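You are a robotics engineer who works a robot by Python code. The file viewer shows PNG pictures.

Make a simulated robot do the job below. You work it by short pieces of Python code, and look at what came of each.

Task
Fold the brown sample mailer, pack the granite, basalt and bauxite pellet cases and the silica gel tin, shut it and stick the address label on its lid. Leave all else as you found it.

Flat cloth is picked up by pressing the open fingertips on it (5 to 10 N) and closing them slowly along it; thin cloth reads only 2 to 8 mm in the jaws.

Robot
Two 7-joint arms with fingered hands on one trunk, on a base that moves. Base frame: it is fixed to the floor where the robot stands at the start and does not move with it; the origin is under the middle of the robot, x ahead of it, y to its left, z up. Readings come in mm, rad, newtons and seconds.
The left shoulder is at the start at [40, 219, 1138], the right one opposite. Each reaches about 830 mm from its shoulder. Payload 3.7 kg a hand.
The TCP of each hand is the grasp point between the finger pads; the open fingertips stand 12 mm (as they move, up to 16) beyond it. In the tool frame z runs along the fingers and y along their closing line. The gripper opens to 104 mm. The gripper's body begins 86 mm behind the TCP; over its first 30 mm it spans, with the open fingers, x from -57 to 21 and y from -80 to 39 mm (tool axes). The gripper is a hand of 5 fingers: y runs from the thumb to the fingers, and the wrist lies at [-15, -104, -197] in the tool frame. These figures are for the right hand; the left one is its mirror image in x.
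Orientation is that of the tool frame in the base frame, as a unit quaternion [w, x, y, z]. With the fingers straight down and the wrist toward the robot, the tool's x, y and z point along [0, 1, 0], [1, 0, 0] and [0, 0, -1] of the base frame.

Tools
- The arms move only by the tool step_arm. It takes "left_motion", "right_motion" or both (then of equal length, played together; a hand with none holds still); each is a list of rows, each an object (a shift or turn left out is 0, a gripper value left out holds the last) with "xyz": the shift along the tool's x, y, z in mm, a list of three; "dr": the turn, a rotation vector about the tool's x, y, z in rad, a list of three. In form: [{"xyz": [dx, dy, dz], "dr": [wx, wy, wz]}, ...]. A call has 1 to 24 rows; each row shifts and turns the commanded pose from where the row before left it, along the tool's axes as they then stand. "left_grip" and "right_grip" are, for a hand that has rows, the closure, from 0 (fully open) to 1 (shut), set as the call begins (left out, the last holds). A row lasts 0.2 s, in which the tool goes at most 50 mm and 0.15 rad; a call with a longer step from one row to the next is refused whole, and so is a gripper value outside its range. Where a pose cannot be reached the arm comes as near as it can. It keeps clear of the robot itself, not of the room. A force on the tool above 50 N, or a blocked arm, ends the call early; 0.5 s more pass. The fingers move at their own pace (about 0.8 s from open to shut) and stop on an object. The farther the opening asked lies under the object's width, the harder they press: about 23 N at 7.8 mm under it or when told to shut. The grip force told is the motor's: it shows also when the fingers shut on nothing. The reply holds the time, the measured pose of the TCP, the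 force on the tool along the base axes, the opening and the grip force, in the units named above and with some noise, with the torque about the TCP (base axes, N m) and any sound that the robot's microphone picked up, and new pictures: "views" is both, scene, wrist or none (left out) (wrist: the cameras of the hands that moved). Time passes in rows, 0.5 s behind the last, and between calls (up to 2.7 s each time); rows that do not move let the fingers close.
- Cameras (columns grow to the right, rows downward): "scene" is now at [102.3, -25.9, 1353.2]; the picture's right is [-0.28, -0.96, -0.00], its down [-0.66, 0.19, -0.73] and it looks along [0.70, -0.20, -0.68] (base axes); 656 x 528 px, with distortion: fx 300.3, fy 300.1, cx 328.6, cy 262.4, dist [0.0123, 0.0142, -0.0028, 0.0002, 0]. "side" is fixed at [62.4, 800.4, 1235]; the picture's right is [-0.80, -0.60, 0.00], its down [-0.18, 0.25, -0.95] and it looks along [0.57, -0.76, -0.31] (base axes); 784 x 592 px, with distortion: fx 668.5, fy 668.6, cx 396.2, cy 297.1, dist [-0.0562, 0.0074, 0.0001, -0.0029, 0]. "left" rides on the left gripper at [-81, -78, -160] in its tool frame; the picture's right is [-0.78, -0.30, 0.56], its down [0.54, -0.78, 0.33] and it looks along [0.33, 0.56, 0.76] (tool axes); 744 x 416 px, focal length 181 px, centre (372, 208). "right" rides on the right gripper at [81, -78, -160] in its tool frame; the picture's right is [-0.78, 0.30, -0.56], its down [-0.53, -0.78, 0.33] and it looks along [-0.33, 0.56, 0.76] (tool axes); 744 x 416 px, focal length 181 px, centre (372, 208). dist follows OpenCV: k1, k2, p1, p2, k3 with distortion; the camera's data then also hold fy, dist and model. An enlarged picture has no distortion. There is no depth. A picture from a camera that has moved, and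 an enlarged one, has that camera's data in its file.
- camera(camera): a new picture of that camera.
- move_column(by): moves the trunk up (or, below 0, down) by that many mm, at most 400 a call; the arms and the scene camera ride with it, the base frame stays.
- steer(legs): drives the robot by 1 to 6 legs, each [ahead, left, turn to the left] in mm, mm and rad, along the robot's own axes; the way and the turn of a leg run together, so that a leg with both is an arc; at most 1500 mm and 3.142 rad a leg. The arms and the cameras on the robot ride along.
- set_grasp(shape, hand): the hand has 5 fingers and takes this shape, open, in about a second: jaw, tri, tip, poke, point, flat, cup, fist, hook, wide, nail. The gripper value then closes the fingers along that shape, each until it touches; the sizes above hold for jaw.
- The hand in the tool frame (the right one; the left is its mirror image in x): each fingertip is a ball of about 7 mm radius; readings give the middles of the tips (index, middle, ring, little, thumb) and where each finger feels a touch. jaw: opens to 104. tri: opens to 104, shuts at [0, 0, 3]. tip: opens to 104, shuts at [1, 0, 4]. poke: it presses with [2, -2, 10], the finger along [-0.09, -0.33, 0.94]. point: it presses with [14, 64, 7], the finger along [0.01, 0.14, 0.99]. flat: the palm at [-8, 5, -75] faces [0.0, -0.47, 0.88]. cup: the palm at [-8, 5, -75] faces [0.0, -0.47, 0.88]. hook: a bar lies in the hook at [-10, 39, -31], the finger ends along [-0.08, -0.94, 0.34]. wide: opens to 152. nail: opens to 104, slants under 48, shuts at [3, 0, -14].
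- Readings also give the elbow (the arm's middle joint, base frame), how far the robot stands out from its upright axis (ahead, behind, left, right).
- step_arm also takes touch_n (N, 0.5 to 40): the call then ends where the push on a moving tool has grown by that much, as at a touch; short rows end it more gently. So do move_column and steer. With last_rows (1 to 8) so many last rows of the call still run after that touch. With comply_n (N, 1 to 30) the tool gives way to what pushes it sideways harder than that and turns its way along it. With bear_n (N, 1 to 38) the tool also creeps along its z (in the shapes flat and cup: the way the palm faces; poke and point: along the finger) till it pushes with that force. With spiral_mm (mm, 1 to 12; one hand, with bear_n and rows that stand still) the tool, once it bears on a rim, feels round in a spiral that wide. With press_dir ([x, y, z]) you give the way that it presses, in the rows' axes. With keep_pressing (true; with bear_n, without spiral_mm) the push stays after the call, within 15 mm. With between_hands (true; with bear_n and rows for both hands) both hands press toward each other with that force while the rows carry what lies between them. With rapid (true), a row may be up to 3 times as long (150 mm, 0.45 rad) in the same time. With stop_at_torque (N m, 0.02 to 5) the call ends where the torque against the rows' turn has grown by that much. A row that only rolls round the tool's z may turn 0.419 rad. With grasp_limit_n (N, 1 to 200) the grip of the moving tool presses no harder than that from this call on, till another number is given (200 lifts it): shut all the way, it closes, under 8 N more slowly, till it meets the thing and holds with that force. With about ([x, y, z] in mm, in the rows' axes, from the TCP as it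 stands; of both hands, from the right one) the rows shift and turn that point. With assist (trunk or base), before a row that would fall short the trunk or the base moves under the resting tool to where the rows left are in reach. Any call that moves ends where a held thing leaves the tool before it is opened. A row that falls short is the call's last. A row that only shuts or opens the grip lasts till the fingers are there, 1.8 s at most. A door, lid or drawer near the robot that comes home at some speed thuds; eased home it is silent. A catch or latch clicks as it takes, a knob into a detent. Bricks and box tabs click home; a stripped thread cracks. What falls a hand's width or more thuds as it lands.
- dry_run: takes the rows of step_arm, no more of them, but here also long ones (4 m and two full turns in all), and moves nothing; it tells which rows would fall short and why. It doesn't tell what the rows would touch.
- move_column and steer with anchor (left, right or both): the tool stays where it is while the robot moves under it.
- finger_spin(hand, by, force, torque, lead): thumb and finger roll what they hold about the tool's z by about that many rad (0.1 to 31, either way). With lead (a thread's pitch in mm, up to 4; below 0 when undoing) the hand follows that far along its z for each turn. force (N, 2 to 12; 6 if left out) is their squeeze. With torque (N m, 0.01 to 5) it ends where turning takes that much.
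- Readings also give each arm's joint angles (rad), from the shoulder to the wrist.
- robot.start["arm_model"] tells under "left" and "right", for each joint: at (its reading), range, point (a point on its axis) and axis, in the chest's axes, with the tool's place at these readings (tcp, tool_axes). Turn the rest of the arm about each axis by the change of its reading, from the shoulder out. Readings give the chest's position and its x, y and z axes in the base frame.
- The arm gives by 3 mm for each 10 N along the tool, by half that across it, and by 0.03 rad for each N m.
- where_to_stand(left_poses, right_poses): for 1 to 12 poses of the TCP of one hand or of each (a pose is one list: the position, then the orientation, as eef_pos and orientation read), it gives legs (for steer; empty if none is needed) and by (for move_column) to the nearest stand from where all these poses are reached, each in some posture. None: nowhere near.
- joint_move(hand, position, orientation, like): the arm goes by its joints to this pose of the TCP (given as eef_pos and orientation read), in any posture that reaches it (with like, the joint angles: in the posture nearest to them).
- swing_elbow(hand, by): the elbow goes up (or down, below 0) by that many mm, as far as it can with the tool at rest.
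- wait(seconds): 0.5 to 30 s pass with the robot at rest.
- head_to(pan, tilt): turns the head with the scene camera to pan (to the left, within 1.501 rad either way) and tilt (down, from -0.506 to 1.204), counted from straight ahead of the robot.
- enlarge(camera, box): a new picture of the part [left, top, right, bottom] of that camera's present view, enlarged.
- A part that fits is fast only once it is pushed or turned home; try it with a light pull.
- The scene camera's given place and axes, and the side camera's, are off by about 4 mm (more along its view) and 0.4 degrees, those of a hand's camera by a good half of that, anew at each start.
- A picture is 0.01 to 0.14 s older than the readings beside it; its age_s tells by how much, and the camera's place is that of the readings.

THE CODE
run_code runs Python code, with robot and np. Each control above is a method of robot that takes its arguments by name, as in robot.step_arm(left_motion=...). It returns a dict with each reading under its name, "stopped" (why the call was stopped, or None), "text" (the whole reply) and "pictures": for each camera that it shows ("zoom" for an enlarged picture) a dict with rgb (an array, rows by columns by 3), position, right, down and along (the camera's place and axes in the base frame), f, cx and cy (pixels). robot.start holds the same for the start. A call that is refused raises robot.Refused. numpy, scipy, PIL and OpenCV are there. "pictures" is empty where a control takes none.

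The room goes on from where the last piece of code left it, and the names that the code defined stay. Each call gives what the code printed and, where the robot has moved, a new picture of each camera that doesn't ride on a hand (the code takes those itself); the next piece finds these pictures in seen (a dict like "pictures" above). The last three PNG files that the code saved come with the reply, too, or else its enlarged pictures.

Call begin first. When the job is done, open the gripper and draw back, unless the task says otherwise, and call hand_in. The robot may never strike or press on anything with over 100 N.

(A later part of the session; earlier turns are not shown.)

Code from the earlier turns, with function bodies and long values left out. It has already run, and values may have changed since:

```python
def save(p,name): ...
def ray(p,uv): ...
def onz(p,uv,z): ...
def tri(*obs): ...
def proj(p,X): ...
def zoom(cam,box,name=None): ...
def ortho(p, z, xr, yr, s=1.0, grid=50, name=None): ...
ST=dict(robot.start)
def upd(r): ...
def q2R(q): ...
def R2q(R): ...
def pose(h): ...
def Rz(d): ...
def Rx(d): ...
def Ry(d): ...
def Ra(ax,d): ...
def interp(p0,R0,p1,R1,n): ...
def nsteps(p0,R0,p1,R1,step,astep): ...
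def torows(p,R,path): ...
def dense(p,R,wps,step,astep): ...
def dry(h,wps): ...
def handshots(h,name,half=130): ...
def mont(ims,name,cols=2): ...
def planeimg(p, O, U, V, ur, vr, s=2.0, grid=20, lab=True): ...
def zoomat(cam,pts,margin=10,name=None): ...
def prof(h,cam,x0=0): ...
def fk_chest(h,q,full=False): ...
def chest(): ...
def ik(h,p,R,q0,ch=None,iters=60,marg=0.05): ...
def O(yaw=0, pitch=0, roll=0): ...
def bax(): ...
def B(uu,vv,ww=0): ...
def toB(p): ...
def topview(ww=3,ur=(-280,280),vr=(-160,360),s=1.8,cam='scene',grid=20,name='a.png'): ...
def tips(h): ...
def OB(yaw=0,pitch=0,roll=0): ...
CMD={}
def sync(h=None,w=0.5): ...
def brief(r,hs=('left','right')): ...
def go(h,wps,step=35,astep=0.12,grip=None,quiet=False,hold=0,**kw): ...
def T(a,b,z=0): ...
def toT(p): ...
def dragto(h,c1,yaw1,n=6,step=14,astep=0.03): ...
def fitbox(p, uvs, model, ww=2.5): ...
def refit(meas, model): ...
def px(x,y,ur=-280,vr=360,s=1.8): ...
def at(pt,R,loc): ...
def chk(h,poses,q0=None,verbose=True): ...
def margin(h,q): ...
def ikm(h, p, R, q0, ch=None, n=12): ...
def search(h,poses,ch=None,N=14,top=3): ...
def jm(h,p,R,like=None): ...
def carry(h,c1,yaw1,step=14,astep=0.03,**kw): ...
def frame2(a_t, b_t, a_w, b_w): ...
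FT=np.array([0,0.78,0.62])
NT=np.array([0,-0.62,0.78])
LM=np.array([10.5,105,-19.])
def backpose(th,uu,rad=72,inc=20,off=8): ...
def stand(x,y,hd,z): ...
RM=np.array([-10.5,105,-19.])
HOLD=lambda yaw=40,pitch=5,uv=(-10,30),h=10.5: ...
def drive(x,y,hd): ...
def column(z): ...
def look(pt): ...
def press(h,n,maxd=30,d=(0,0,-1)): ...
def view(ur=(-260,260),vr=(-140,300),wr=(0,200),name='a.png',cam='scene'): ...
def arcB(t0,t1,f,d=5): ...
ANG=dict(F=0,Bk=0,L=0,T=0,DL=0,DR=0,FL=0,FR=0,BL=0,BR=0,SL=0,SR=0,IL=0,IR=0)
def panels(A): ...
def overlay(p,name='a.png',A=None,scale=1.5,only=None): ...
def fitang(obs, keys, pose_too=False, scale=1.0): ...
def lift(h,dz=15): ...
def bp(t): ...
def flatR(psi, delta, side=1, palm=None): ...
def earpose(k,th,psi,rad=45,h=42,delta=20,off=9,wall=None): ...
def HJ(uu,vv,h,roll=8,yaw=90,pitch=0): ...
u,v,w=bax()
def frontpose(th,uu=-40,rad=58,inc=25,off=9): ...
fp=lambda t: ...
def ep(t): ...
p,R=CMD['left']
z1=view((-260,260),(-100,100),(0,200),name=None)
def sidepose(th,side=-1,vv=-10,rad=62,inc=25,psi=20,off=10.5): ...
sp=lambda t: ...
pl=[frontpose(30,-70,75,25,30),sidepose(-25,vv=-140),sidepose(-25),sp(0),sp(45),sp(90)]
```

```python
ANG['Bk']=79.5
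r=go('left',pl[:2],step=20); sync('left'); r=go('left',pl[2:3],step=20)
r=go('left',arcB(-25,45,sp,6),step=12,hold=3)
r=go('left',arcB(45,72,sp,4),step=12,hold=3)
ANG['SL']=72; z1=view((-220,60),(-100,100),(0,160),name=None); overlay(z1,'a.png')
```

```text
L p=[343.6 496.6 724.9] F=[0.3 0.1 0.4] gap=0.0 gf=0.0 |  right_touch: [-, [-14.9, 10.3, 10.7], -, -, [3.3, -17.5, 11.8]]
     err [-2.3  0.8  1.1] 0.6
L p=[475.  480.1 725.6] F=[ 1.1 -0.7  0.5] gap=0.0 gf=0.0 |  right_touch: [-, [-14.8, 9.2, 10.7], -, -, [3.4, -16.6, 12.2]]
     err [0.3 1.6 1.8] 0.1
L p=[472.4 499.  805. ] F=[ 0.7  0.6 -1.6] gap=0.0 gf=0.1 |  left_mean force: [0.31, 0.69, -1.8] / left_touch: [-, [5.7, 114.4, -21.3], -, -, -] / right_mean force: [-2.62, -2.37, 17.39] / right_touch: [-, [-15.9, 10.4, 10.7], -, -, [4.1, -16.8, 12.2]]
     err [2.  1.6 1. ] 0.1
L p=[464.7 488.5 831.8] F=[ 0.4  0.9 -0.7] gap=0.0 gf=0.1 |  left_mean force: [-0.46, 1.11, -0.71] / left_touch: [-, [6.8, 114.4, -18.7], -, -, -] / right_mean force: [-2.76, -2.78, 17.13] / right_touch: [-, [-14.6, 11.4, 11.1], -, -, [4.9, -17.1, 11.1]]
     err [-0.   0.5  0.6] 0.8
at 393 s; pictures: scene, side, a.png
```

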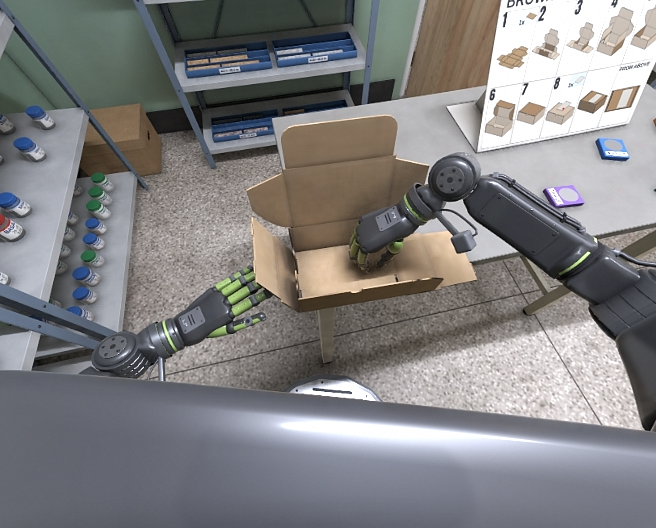

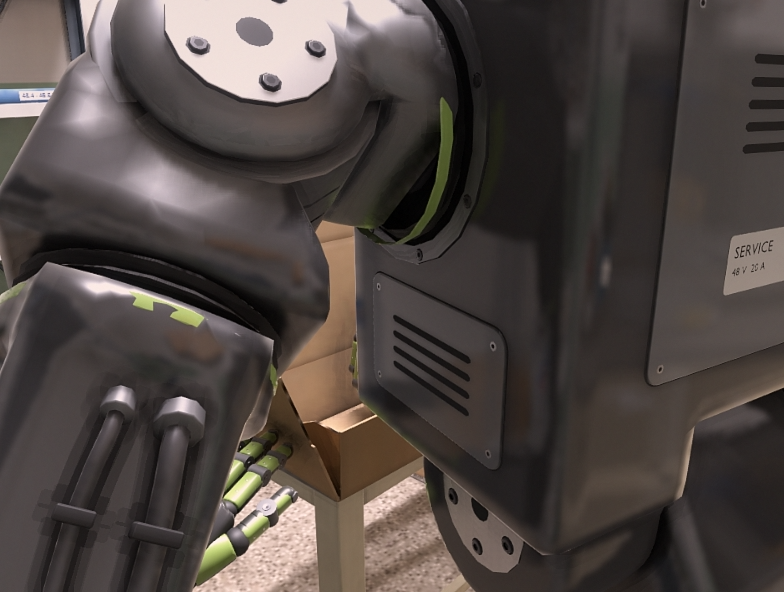

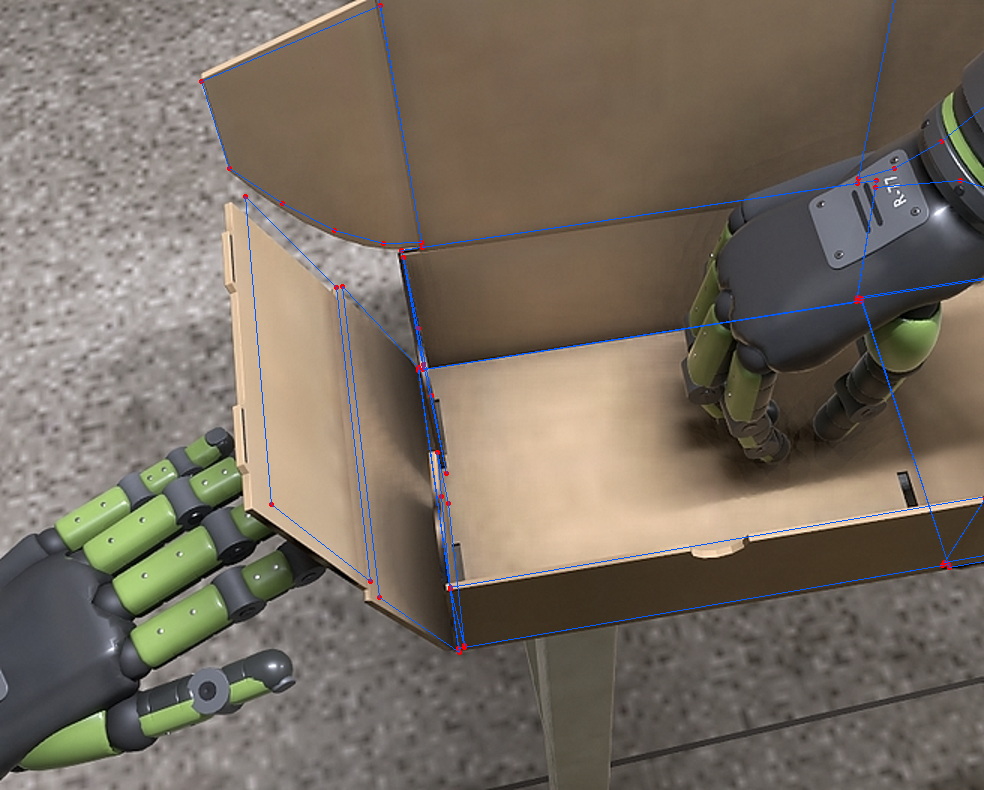

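```python
r=go('left',arcB(72,88,sp,3),step=12,hold=3)
r=go('left',arcB(88,91.5,sp,1.5),step=12,hold=3)
ANG['SL']=90; z1=view((-220,60),(-100,100),(0,160),name=None); overlay(z1,'a.png')
def wristview(h,pts,name='b.png',scale=1.3):
    z=zoomat(h,pts,6); overlay(z,name,scale=scale); return z
zr=wristview('right',[B(a,b,c) for a in(-110,-60) for b in(-70,80) for c in(0,150)])
```

```text
L p=[461.3 478.8 843.7] F=[ 0.1  0.9 -0.8] gap=0.0 gf=0.1 |  left_mean force: [-0.05, 1.08, -0.34] / left_touch: [-, [7.1, 114.6, -20.6], -, -, -] / right_mean force: [-3.02, -3.1, 17.35] / right_touch: [-, [-15.2, 10.2, 10.4], -, -, [3.7, -17.0, 12.3]]
     err [0.3 0.3 1. ] 0.5
L p=[461.7 476.6 844. ] F=[ 0.1  0.7 -0.6] gap=0.0 gf=0.0 |  left_mean force: [0.33, 1.03, 0.02] / left_touch: [-, [6.4, 113.0, -16.9], -, -, -] / right_mean force: [-3.19, -3.48, 17.38] / right_touch: [-, [-14.2, 10.8, 11.4], -, -, [4.5, -17.3, 12.4]]
     err [ 1.4  1.  -0. ] 0.5
at 398 s; pictures: scene, side, a.png, b.png
```

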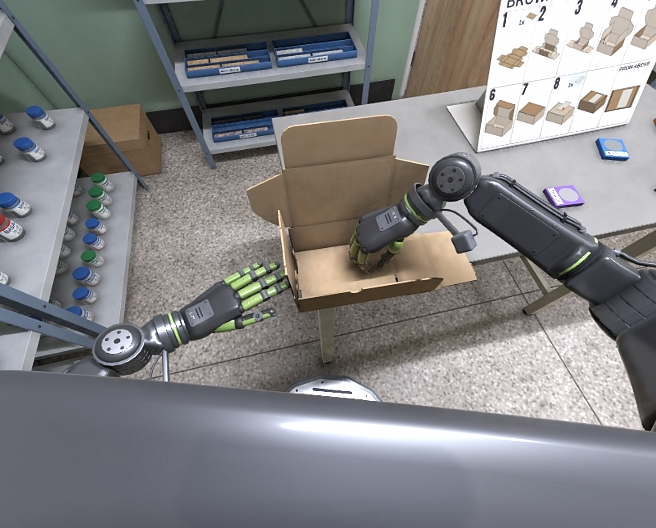

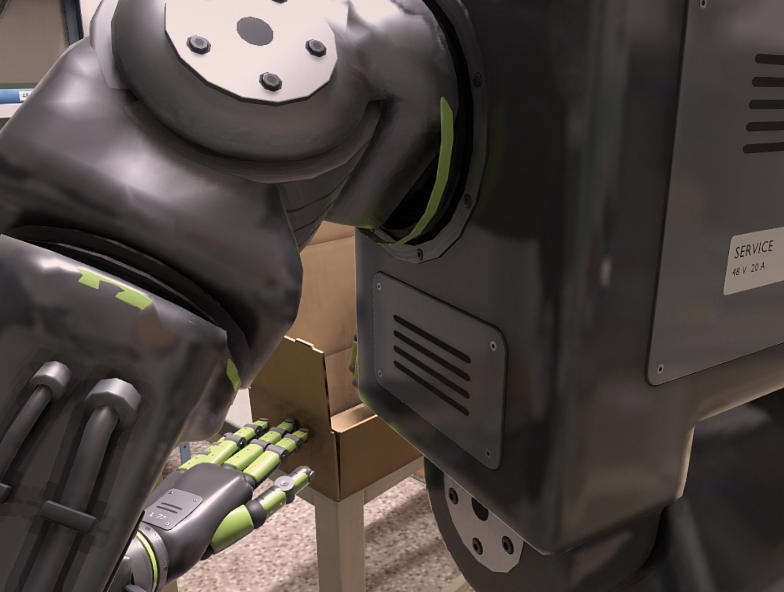

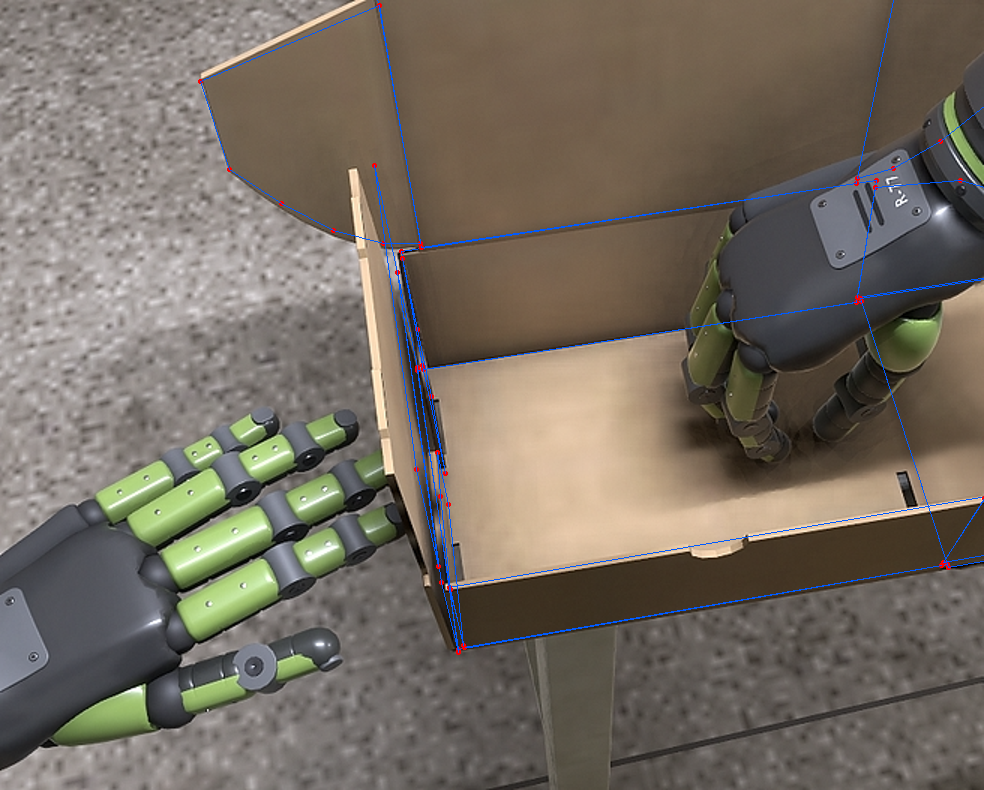

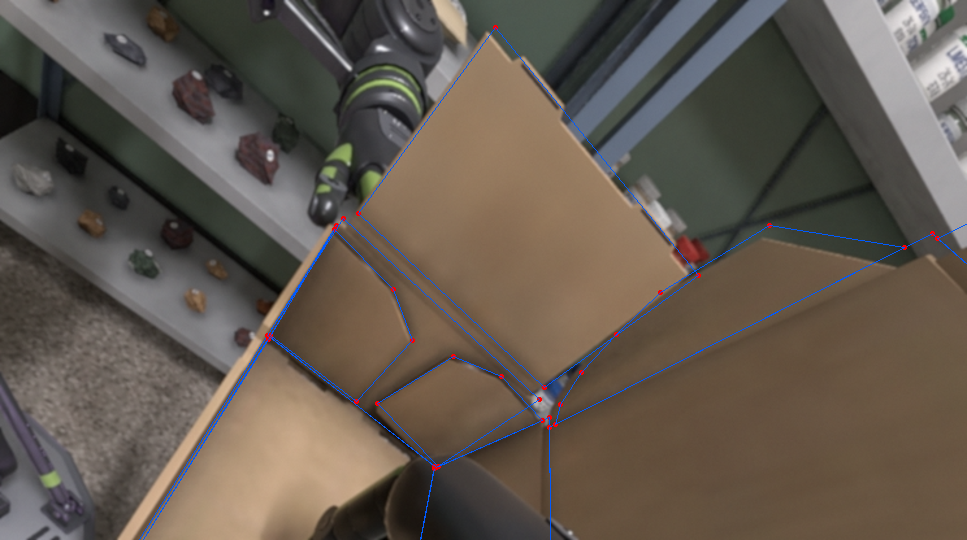

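```python
def innerpt(phi,side=-1,rad=45,off=9.5,vv=0,S=90):
    A=dict(ANG); k='L' if side<0 else 'R'; A['S'+k]=S; A['I'+k]=phi
    o,e,n,t=panels(A)['_I'+k]; return o+rad*e-off*n+vv*t
def innerflat(phi,side=-1,rad=48,psi=10):
    u,v,w=bax(); i,ps=np.radians([np.interp(phi,[0,40,100],[0,-10,-35]),psi]); f=np.cos(i)*(-side*np.cos(ps)*u+np.sin(ps)*v)+np.sin(i)*w
    return at(innerpt(phi,side,rad,9.5,-8),frame2(FT,NT,f,-w),LM if side<0 else RM)
r=go('left',arcB(91.5,95,sp,2),step=12,hold=3)
r=go('left',[innerflat(-3)],step=6,hold=3)
r=go('left',arcB(-3,45,innerflat,6),step=12,hold=3)
ANG['IL']=45; z1=view((-220,60),(-100,100),(0,160),name=None); I1=overlay(z1,None,scale=1)
r=go('left',arcB(45,95,innerflat,6),step=12,hold=3)
ANG['IL']=95; z1=view((-220,60),(-100,100),(0,160),name=None); I2=overlay(z1,None,scale=1)
mont([I1,I2],'a.png')
zr=wristview('right',[B(a,b,c) for a in(-110,-20) for b in(-70,80) for c in(0,100)])
```

```text
L p=[461.  472.1 844.1] F=[0.2 1.3 0.2] gap=0.0 gf=0.2 |  left_mean force: [-0.02, 0.7, 0.12] / left_touch: [-, [6.7, 117.2, -21.8], -, -, -] / right_mean force: [-3.71, -3.55, 17.88] / right_touch: [-, [-14.7, 11.1, 12.2], -, -, [3.2, -16.5, 12.6]]
     err [ 1.2  0.3 -0.4] 0.4
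L p=[474.7 482.9 911.7] F=[-0.3 -0.4  0.5] gap=0.0 gf=0.1 |  left_mean force: [-0.02, 0.49, -0.17] / left_touch: [-, [6.3, 114.2, -19.0], -, -, -] / right_mean force: [-3.46, -3.13, 17.39] / right_touch: [-, [-14.6, 11.9, 10.9], -, -, [3.6, -16.8, 11.8]]
     err [0.  0.9 1.5] 0.5
L p=[470.6 455.5 920.2] F=[0.6 1.5 0.7] gap=0.0 gf=0.0 |  left_mean force: [0.37, 1.83, 0.78] / left_touch: [-, [9.8, 107.6, -13.5], -, -, -] / right_mean force: [-3.68, -2.96, 17.89] / right_touch: [-, [-14.6, 11.5, 10.5], -, -, [2.5, -18.3, 11.4]]
     err [ 2.1 -0.4  0.7] 0.6
L p=[465.8 448.6 918.4] F=[0.1 0.1 1.6] gap=0.0 gf=0.1 |  left_mean force: [0.32, -0.77, 1.84] / left_touch: [-, [10.8, 104.1, -13.4], -, -, -] / right_mean force: [-3.83, -2.46, 17.67] / right_touch: [-, [-14.8, 10.9, 11.3], -, -, [2.5, -16.7, 11.6]]
     err [ 1.1 -1.   1.2] 0.2
at 408 s; pictures: scene, side, a.png, b.png
```

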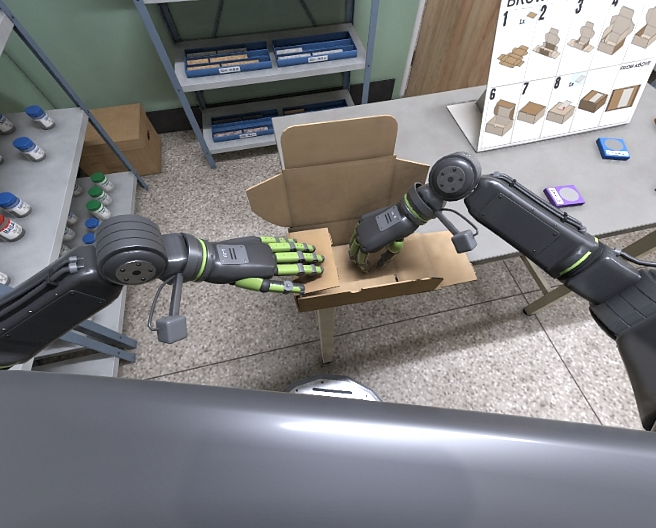

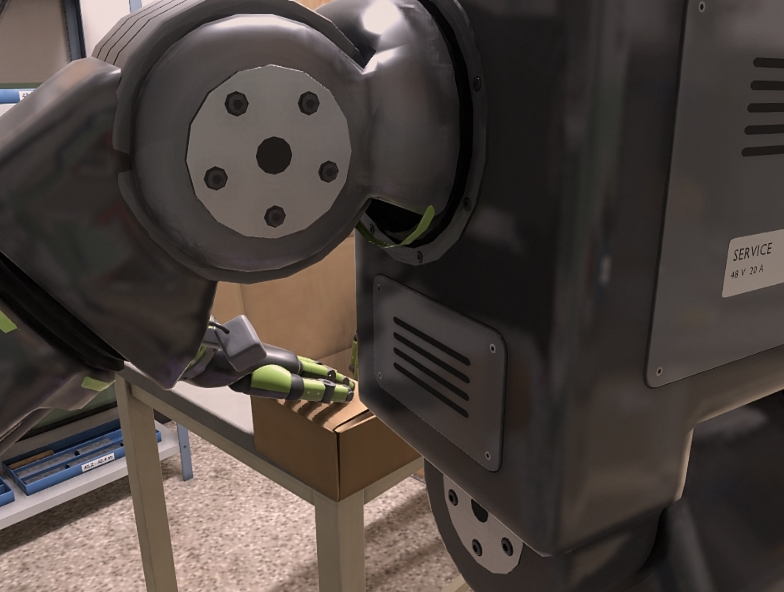

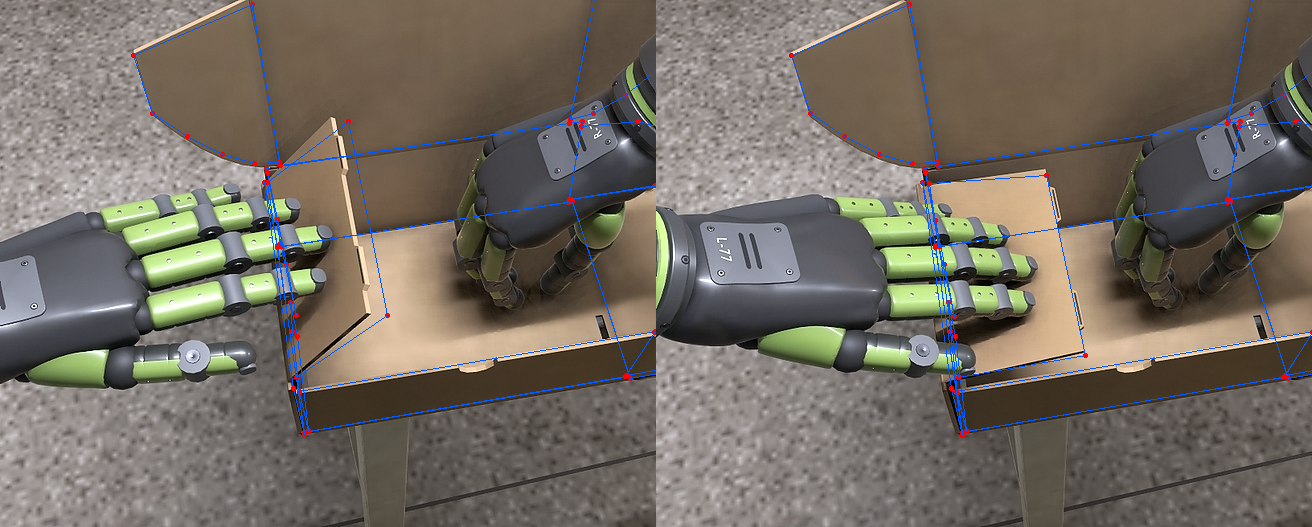

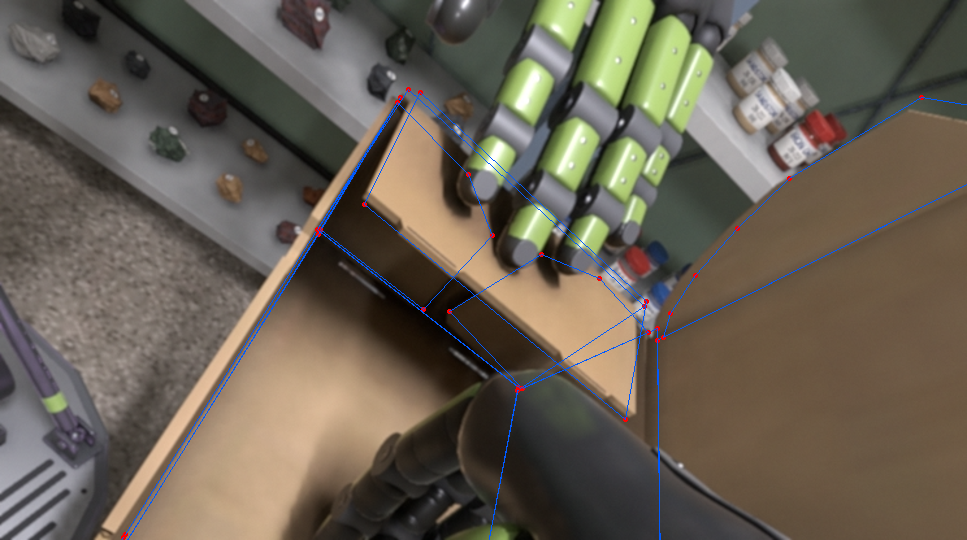

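```python
r=go('left',arcB(95,30,innerflat,8),step=12,quiet=True)
p,R=CMD['left']
r=go('left',[(p-30*u+15*w,R),(p-110*u+30*w,R)],step=10)
ANG['SL']=55; ANG['IL']=40; z1=view((-220,60),(-100,100),(0,160),name=None); overlay(z1,'a.png')
zr=wristview('right',[B(a,b,c) for a in(-150,-50) for b in(-70,80) for c in(0,140)])
```

```text
L p=[484.2 572.7 948.1] F=[-0.2 -0.4  0.4] gap=0.0 gf=0.0 |  right_touch: [[2.4, 9.8, 10.5], [-15.2, 6.8, 10.2], -, -, [5.3, -9.3, 11.2]]
     err [ 1.   0.9 -0.7] 0.3
at 414 s; pictures: scene, side, a.png, b.png
```

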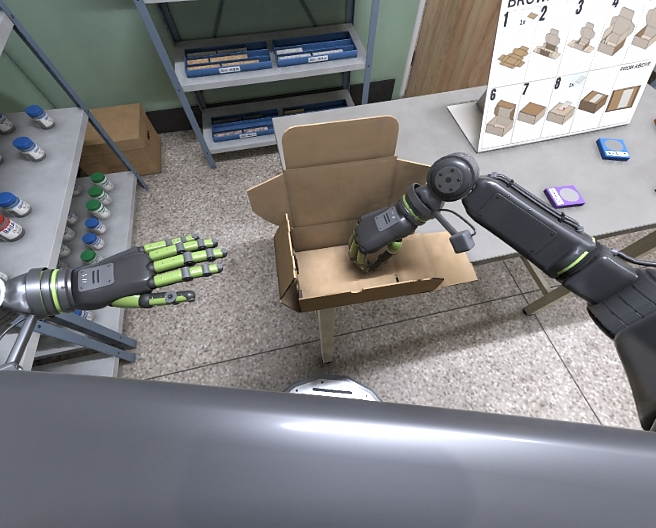

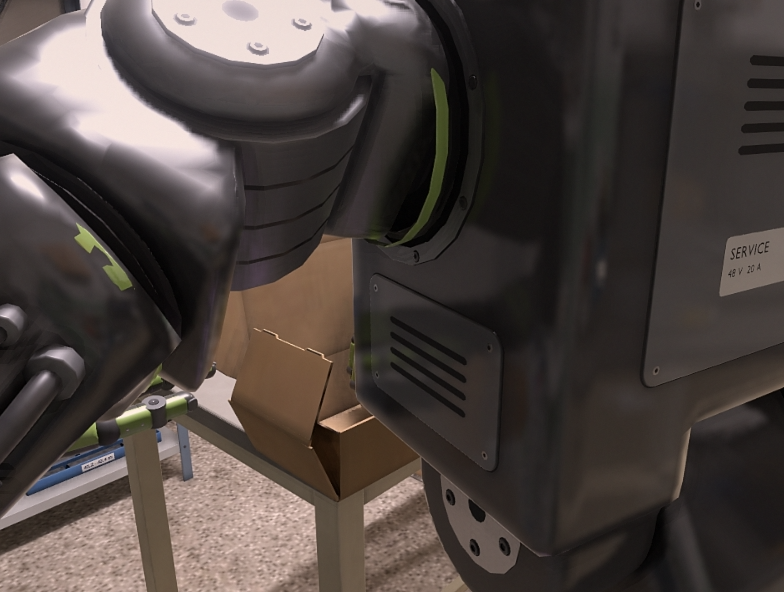

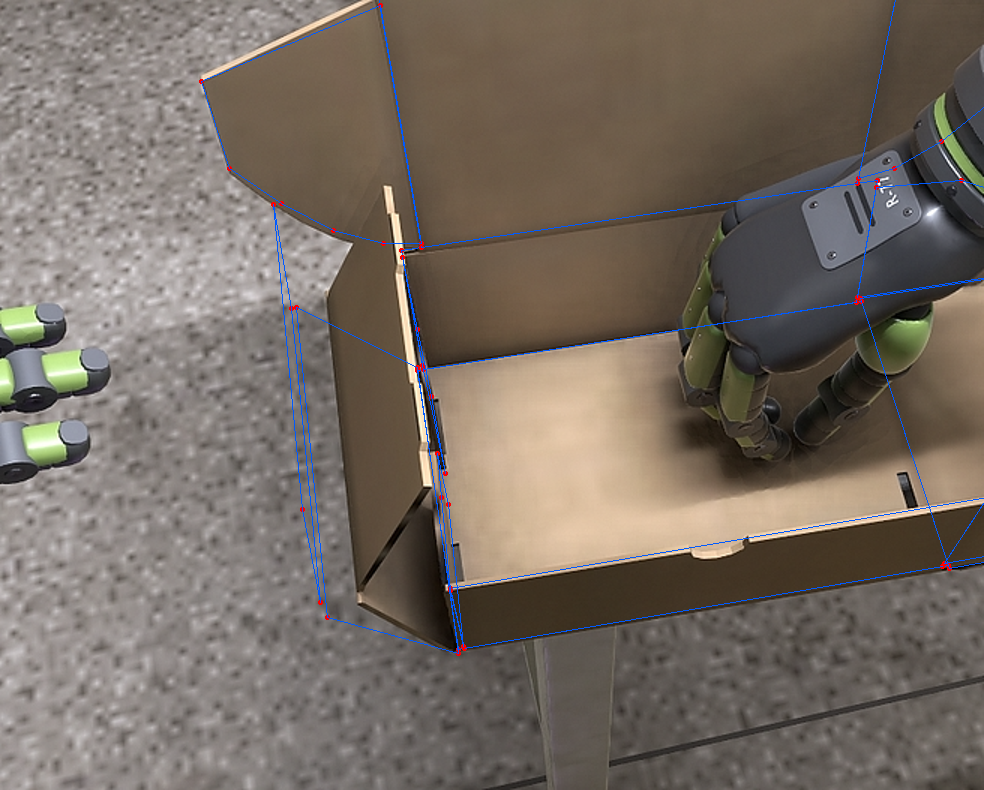

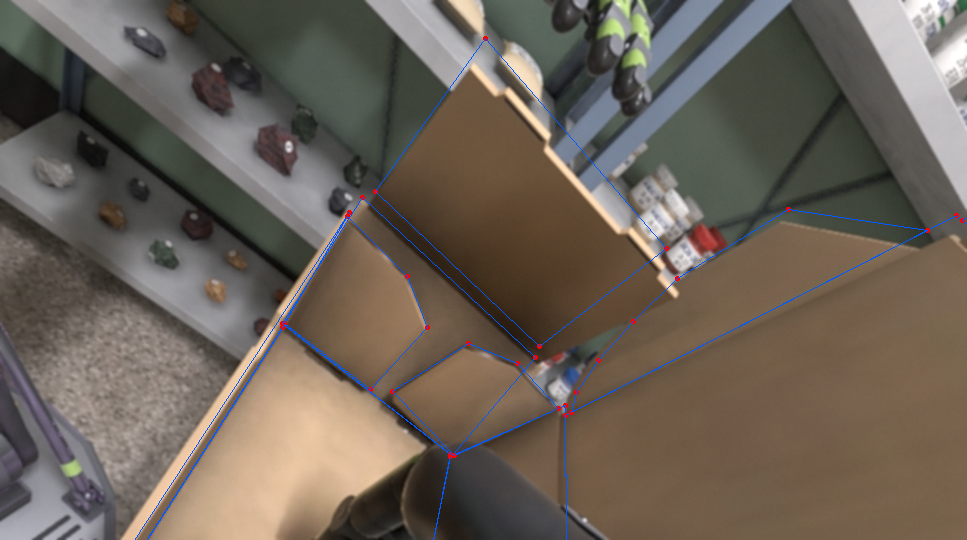

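```python
fitang([(z1,(358,598),'SL',1),(z1,(427,487),'IL',1),(z1,(387,186),'IL',2)],['SL','IL'],scale=1.5)
print(ST['right_wrist_force'],ST['right_fingertips'])
upd(robot.set_grasp(shape='jaw',hand='left')); sync('left')
def twopt(Pf,Pt,side,vv=-14):
    # Pf,Pt: (|u| inward-positive box u for left side, h) of finger and thumb tip centres
    Pf=np.array(Pf,float); Pt=np.array(Pt,float); d=Pf-Pt; s=np.linalg.norm(d); pitch=np.degrees(np.arctan2(d[1],d[0])); m=(Pf+Pt)/2
    R=OB(90*side,pitch); return at(B(-side*m[0],vv,m[1]),R,[0,0,3.5]),float(np.clip((117-s)/103,0,1))
def pinch(phi,side=-1,rad=46):
    pf=toB(innerpt(phi,side,rad,9)); pf=np.array([-side*pf[0],pf[2]])
    hT=np.interp(phi,[90,120,150,180],[62,54,42,32])
    return twopt(pf,(-112.5,hT),side)
def tp(pf,pitch,s,side=-1): 
    a=np.radians(pitch); return twopt(pf,(pf[0]-s*np.cos(a),pf[1]-s*np.sin(a)),side)
P0,g0=tp((-150,135),35,85); P1,_=tp((-120,122),35,85); P2,_=tp((-63,114),33,85)
pl=[P0,P1,P2]+[pinch(f)[0] for f in (90,120,150,180)]
chk('left',pl); print([round(pinch(f)[1],2) for f in (90,120,150,180)])
r=go('left',[P0],grip=g0,step=20); sync('left')
r=go('left',[P1,P2],step=10,hold=2)
for f in (75,90,100,110,118,125):
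    P,g=pinch(f)
    if f==75: P,g=tp(toB(innerpt(75,-1,46,9))[[0,2]],28,76)
    r=go('left',[P],grip=g,step=5,hold=2)
print([np.round(toB(t),1) for t in tips('left')])
ANG.update(SL=90,IL=125); z1=view((-220,60),(-100,100),(0,160),name=None); overlay(z1,'a.png')
zr=wristview('right',[B(a,b,c) for a in(-110,-30) for b in(-70,80) for c in(0,100)])
```

```text
{'SL': 66.7, 'IL': 49.6} res [ 2.6  4.   0.8  1.  -1.1  1.3] 
[-0.1, -0.1, 13.3] [[5.5, 10.3, 3.2], [-10.3, 10.0, 2.6], [-27.2, 14.7, -0.3], [-43.2, 16.4, -12.1], [0.5, -7.9, 1.1]]
[492. 484. 973.] e=0.000 [-0.41  1.13  0.1   2.25  2.16 -0.79 -1.24] elbow [ 353.  911. 1085.]
[488. 454. 960.] e=0.000 [-0.22  1.12 -0.16  2.25  2.06 -0.69 -1.18] elbow [ 375.  898. 1075.]
[480. 398. 954.] e=0.000 [ 0.16  1.06 -0.57  2.27  1.74 -0.59 -0.85] elbow [ 420.  865. 1057.]
[478. 382. 939.] e=0.000 [ 0.36  1.01 -0.75  2.28  1.43 -0.67 -0.53] elbow [ 446.  841. 1052.]
[478. 382. 923.] e=0.000 [ 0.53  0.89 -0.85  2.28  1.18 -1.   -0.23] elbow [ 476.  802. 1040.]
[479. 387. 906.] e=0.000 [ 0.61  0.82 -0.92  2.26  1.1  -1.17 -0.15] elbow [ 488.  780. 1035.]
[480. 398. 895.] e=0.000 [ 0.62  0.81 -0.95  2.25  1.08 -1.22 -0.14] elbow [ 490.  778. 1036.]
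[0.49, 0.55, 0.69, 0.9]
L p=[493.6 484.6 972.9] F=[ 0.1 -0.9  0.1] gap=70.8 gf=0.0 |  right_touch: [[2.1, 10.7, 11.4], [-14.5, 6.7, 10.5], -, -, [4.9, -9.7, 11.0]]
     err [ 1.9  0.7 -0.6] 0.2
L p=[478.2 397.1 953.6] F=[ 0.4 -0.1  0.2] gap=70.9 gf=0.0 |  left_mean force: [-0.09, 0.43, 0.12] / left_touch: [-, [7.3, 43.2, 11.5], -, -, -] / right_mean force: [-0.61, 1.53, 14.3] / right_touch: [[2.2, 10.2, 10.5], [-15.0, 6.7, 11.1], -, -, [4.7, -10.2, 10.5]]
     err [-2.  -1.3 -0.2] 0.6
L p=[477.4 390.5 949.1] F=[0.4 0.4 0.8] gap=61.6 gf=0.1 |  left_mean force: [-0.04, 0.74, 0.81] / left_touch: [-, [8.5, 38.6, 12.6], -, -, -] / right_mean force: [-0.38, 1.42, 14.26] / right_touch: [[2.1, 9.9, 11.3], [-15.0, 6.9, 10.3], -, -, [5.4, -10.5, 11.2]]
     err [-1.7  0.1  1.5] 0.4
L p=[476.3 381.6 939.9] F=[0.1 1.2 0.9] gap=52.9 gf=0.0 |  left_mean force: [0.66, 0.91, 1.66] / left_touch: [-, [10.6, 31.9, 11.8], -, -, -] / right_mean force: [-0.67, 1.54, 13.86] / right_touch: [[1.8, 10.7, 10.9], [-15.6, 6.8, 9.4], -, -, [5.2, -10.0, 11.7]]
     err [-1.7 -0.5  0.6] 0.3
L p=[476.5 380.3 933.7] F=[0.2 0.  1.6] gap=51.8 gf=0.1 |  left_mean force: [-0.27, 0.56, 1.94] / left_touch: [-, [12.1, 32.1, 12.1], -, -, -] / right_mean force: [-0.39, 1.67, 13.99] / right_touch: [[1.8, 11.2, 11.4], [-15.1, 6.4, 10.0], -, -, [5.2, -9.7, 11.1]]
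     err [-1.4 -0.9 -0.1] 0.6
L p=[476.4 379.9 930.2] F=[0.4 0.3 1.9] gap=49.7 gf=0.1 |  left_mean force: [0.15, -0.07, 2.09] / left_touch: [-, [12.8, 31.2, 11.2], -, -, -] / right_mean force: [-0.6, 1.67, 13.95] / right_touch: [[1.5, 10.4, 11.1], [-15.9, 6.7, 10.0], -, -, [5.1, -10.5, 10.5]]
     err [-1.5 -1.2  1.9] 0.2
L p=[476.4 380.  925.5] F=[-0.3 -0.2  3.1] gap=47.7 gf=0.0 |  left_mean force: [-0.15, -0.17, 2.77] / left_touch: [-, [14.0, 30.0, 11.7], -, -, -] / right_mean force: [-0.53, 1.88, 14.12] / right_touch: [[1.4, 11.7, 11.0], [-14.4, 6.8, 10.2], -, -, [5.4, -10.0, 11.5]]
     err [-1.6 -1.4  1.6] 0.5
L p=[475.5 380.8 920.9] F=[-0.6 -0.9  2.1] gap=44.9 gf=0.0 |  left_mean force: [-0.36, -0.24, 2.03] / left_touch: [-, [14.2, 28.0, 11.7], -, -, -] / right_mean force: [-0.32, 2.21, 14.22] / right_touch: [[2.6, 11.4, 10.7], [-14.8, 6.4, 9.6], -, -, [5.6, -9.8, 10.7]]
     err [-2.6 -1.4  1.1] 0.4
[array([-53.1, -22.4,  61.6]), array([-51.8,  -5. ,  61.7]), array([-54.2,  10.9,  65. ]), array([-52.4,  25.7,  76.8]), array([-112.8,  -16. ,   53.1])]
at 428 s; pictures: scene, side, a.png, b.png
```

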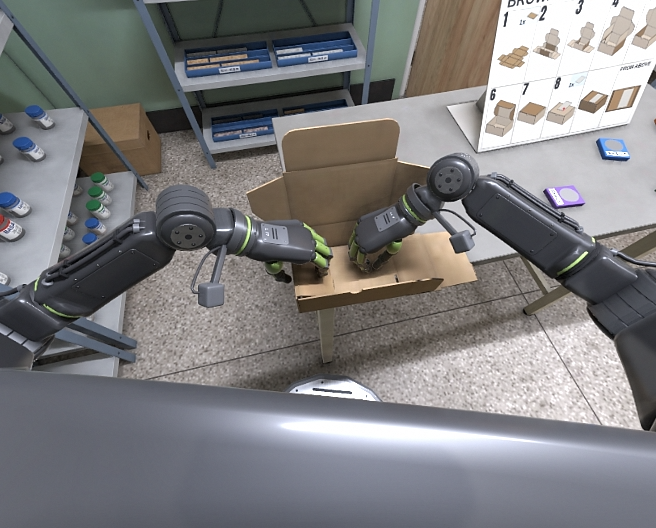

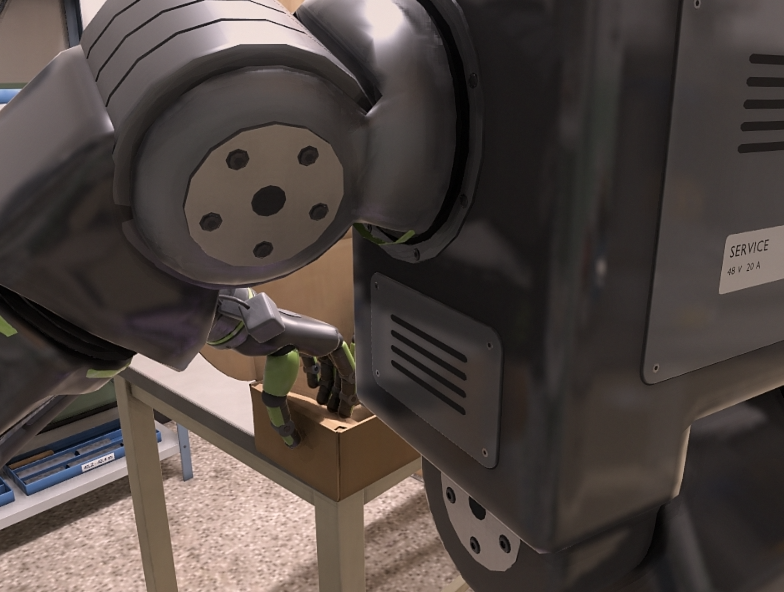

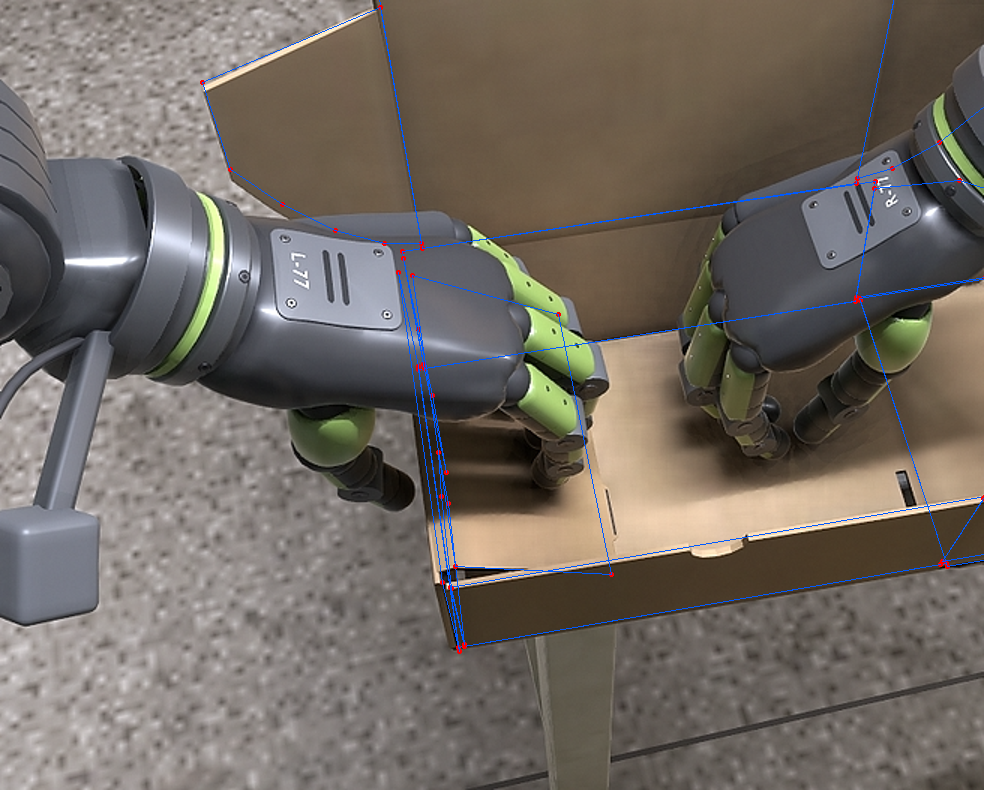

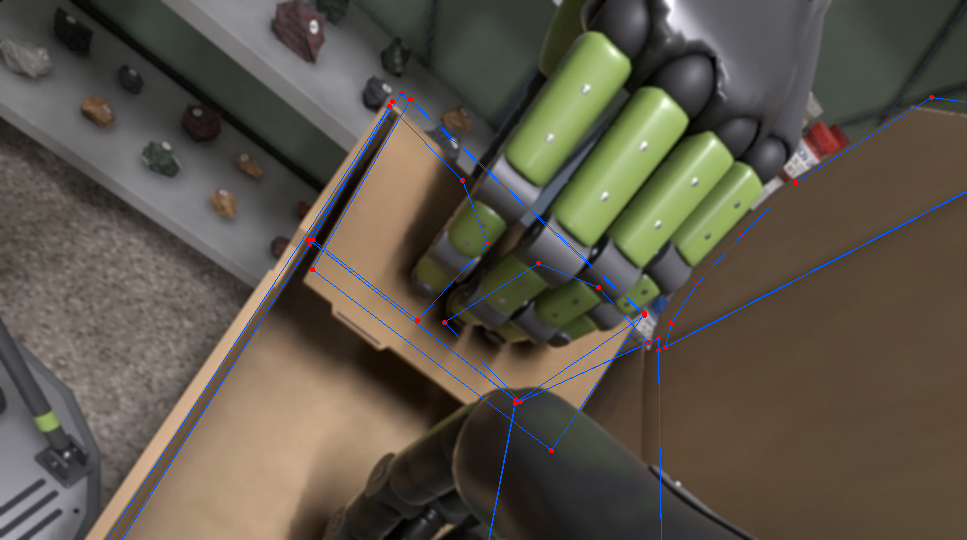

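```python
def lt(h): 
    t=tips(h); return f"mid={np.round(toB(t[1]),1)} thumb={np.round(toB(t[4]),1)}"
def short(r,h):
    print(f"F={np.round(ST[h+'_wrist_force'],1)} gap={ST[h+'_finger_gap']} gf={ST[h+'_grasp_force']}",lt(h),[l for l in r['text'].split('\n') if 'sound' in l or 'click' in l or 'heard' in l or l.startswith(h+'_touch') or l.startswith(h+'_mean') or 'stopped' in l])
for f in (133,141,149,156,163,169):
    P,g=pinch(f); r=go('left',[P],grip=g,step=4,hold=3,quiet=True); print(f,end=' '); short(r,'left')
ANG.update(SL=90,IL=169); z1=view((-160,40),(-100,100),(0,120),name=None); overlay(z1,'a.png')
zr=wristview('right',[B(a,b,c) for a in(-110,-60) for b in(-70,80) for c in(0,90)])
```

```text
133 F=[-0.2 -0.5  1.8] gap=41.0 gf=0.1 mid=[-53.3  -3.3  54.9] thumb=[-111.4  -15.1   50.1] ['left_mean force: [0.48, -0.51, 2.84]', 'left_touch: [-, [14.6, 27.3, 11.7], -, -, -]']
141 F=[ 0.4 -1.3  1.3] gap=36.8 gf=0.0 mid=[-58.9  -4.9  48.3] thumb=[-113.1  -15.6   46.2] ['left_mean force: [-0.01, -1.18, 2.34]', 'left_touch: [[-6.2, 21.6, 7.7], [13.8, 24.6, 10.6], -, -, -]']
149 F=[ 0.7 -0.1  1.3] gap=31.0 gf=1.1 mid=[-64.2  -4.8  43.6] thumb=[-109.7  -16.4   44. ] ['left_mean force: [0.39, -0.86, 2.13]', 'left_touch: [[-5.6, 18.0, 7.5], [10.0, 17.7, 7.1], [26.9, 16.3, 3.6], -, [0.0, -15.1, 3.6]]']
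156 F=[ 1.1 -0.7  1.6] gap=28.3 gf=2.4 mid=[-66.9  -5.3  38.9] thumb=[-109.8  -16.4   40.2] ['left_mean force: [0.76, 0.01, 1.98]', 'left_touch: [[-6.4, 16.1, 6.9], -, [26.7, 14.4, 3.4], -, [-0.4, -13.2, 1.9]]']
163 F=[-1.4 -0.7  1.1] gap=24.6 gf=1.6 mid=[-73.5  -5.9  36.2] thumb=[-110.3  -16.2   38.4] ['left_mean force: [-0.25, 0.66, 1.87]', 'left_touch: [[-6.5, 12.3, 6.0], [11.5, 14.0, 6.5], -, -, [0.1, -9.9, 1.9]]']
169 F=[-0.1  0.4  1.6] gap=19.1 gf=2.1 mid=[-78.3  -4.5  33.4] thumb=[-108.8  -15.9   36.2] ['left_mean force: [-0.34, 2.29, 2.12]', 'left_touch: [[-5.6, 11.5, 5.1], [11.2, 11.8, 5.3], -, -, [-0.5, -6.7, 2.3]]']
at 435 s; pictures: scene, side, a.png, b.png
```

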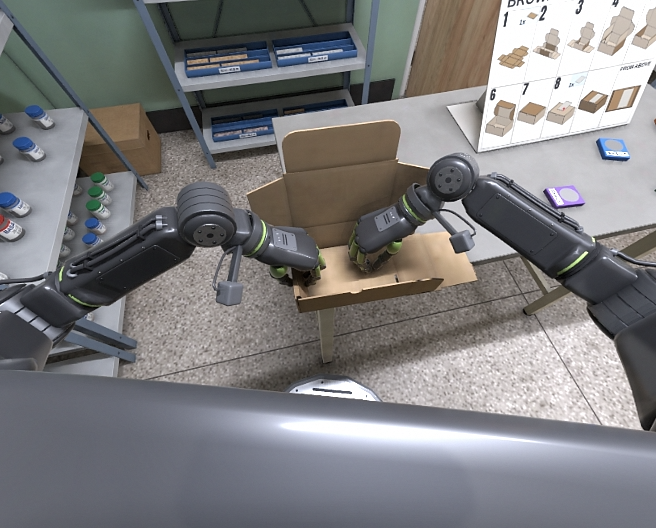

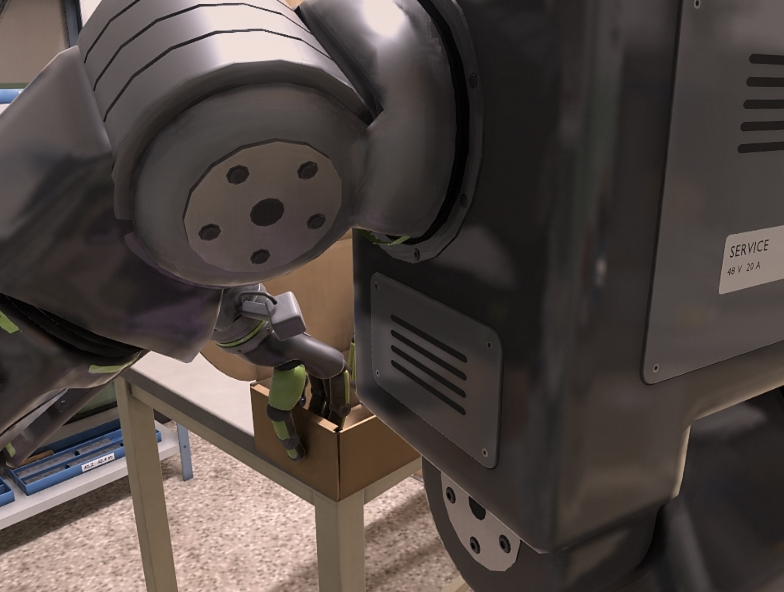

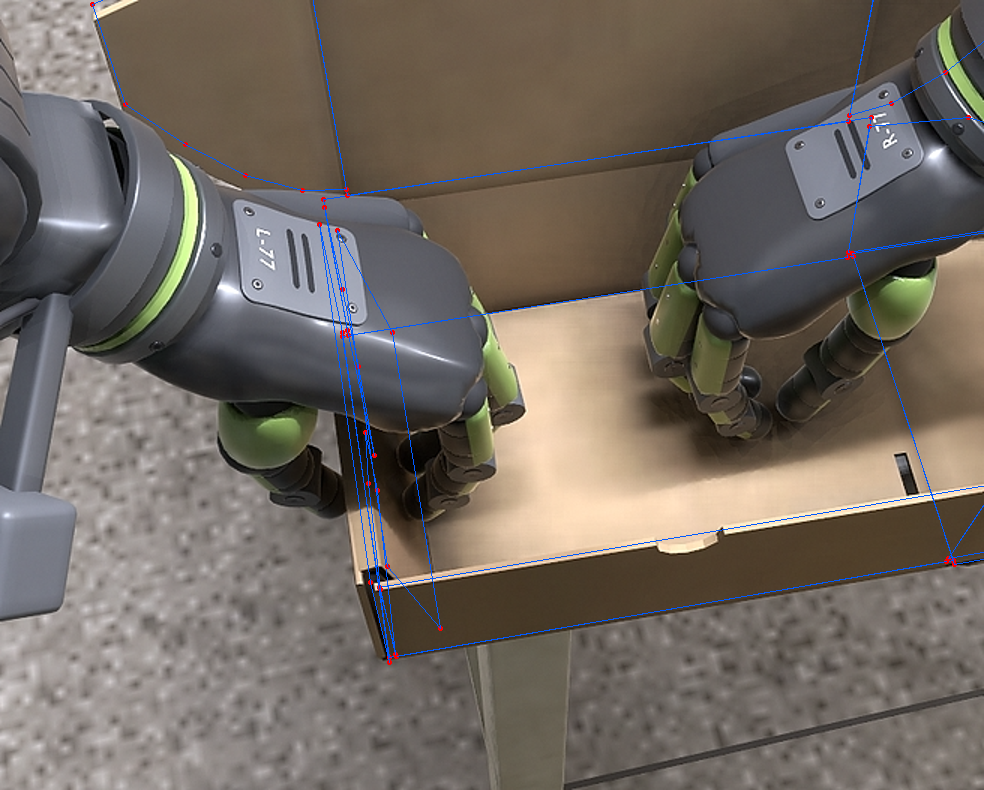

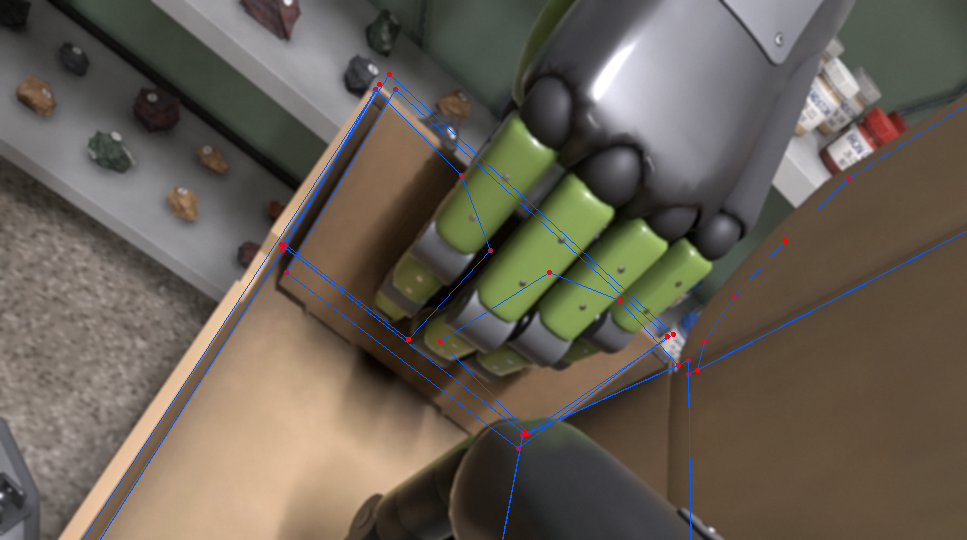

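```python
for f in (174,178,181):
    P,g=pinch(f); P=(P[0]-1.5*u,P[1]); r=go('left',[P],grip=g,step=4,hold=3,quiet=True); print(f,g,end=' '); short(r,'left'); brief(r,())
ANG.update(SL=90,IL=180); z1=view((-160,40),(-100,100),(0,120),name=None); overlay(z1,'a.png')
zr=wristview('right',[B(a,b,c) for a in(-110,-60) for b in(-70,80) for c in(0,90)])
```

```text
174 0.8515643381701218 F=[ 0.5 -3.2  1.8] gap=16.5 gf=3.2 mid=[-82.5  -5.   33.8] thumb=[-108.7  -16.7   37.3] ['left_mean force: [0.85, -2.49, 2.46]', 'left_touch: [[-6.0, 10.1, 4.4], [11.0, 9.6, 3.5], -, -, [0.3, -5.1, 1.3]]']
 left_mean force: [0.85, -2.49, 2.46] / left_touch: [[-6.0, 10.1, 4.4], [11.0, 9.6, 3.5], -, -, [0.3, -5.1, 1.3]] / right_mean force: [-0.67, 2.13, 14.56] / right_touch: [[1.2, 11.5, 10.5], [-15.5, 7.3, 9.4], -, -, [5.1, -10.4, 11.2]]
178 0.8822575561835017 F=[ 0.4 -3.9  2.7] gap=14.5 gf=7.6 mid=[-83.7  -5.5  34.3] thumb=[-106.2  -16.    36.8] ['left_mean force: [0.44, -3.75, 3.03]', 'left_touch: [[-5.9, 8.9, 3.4], [11.1, 8.6, 4.4], [27.2, 7.6, 0.7], [43.0, 7.5, -10.5], [0.5, -5.3, 1.2]]']
 left_mean force: [0.44, -3.75, 3.03] / left_touch: [[-5.9, 8.9, 3.4], [11.1, 8.6, 4.4], [27.2, 7.6, 0.7], [43.0, 7.5, -10.5], [0.5, -5.3, 1.2]] / right_mean force: [-0.55, 2.76, 14.62] / right_touch: [[1.6, 11.2, 11.2], [-15.1, 7.6, 9.7], -, -, [4.9, -9.9, 11.0]]
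181 0.9055720504003004 F=[-0.5 -3.7  3.7] gap=11.5 gf=8.4 mid=[-87.3  -6.   31.6] thumb=[-108.6  -16.2   35. ] ['left_mean force: [0.34, -3.09, 3.26]', 'left_touch: [[-6.4, 6.5, 3.9], [10.8, 6.6, 2.8], [27.6, 6.9, 0.5], [43.6, 6.4, -12.8], [0.1, -1.9, 1.4]]']
 left_mean force: [0.34, -3.09, 3.26] / left_touch: [[-6.4, 6.5, 3.9], [10.8, 6.6, 2.8], [27.6, 6.9, 0.5], [43.6, 6.4, -12.8], [0.1, -1.9, 1.4]] / right_mean force: [-0.64, 2.4, 14.16] / right_touch: [[1.8, 11.0, 11.4], [-15.3, 7.2, 9.9], -, -, [5.3, -9.7, 11.3]]
at 439 s; pictures: scene, side, a.png, b.png
```

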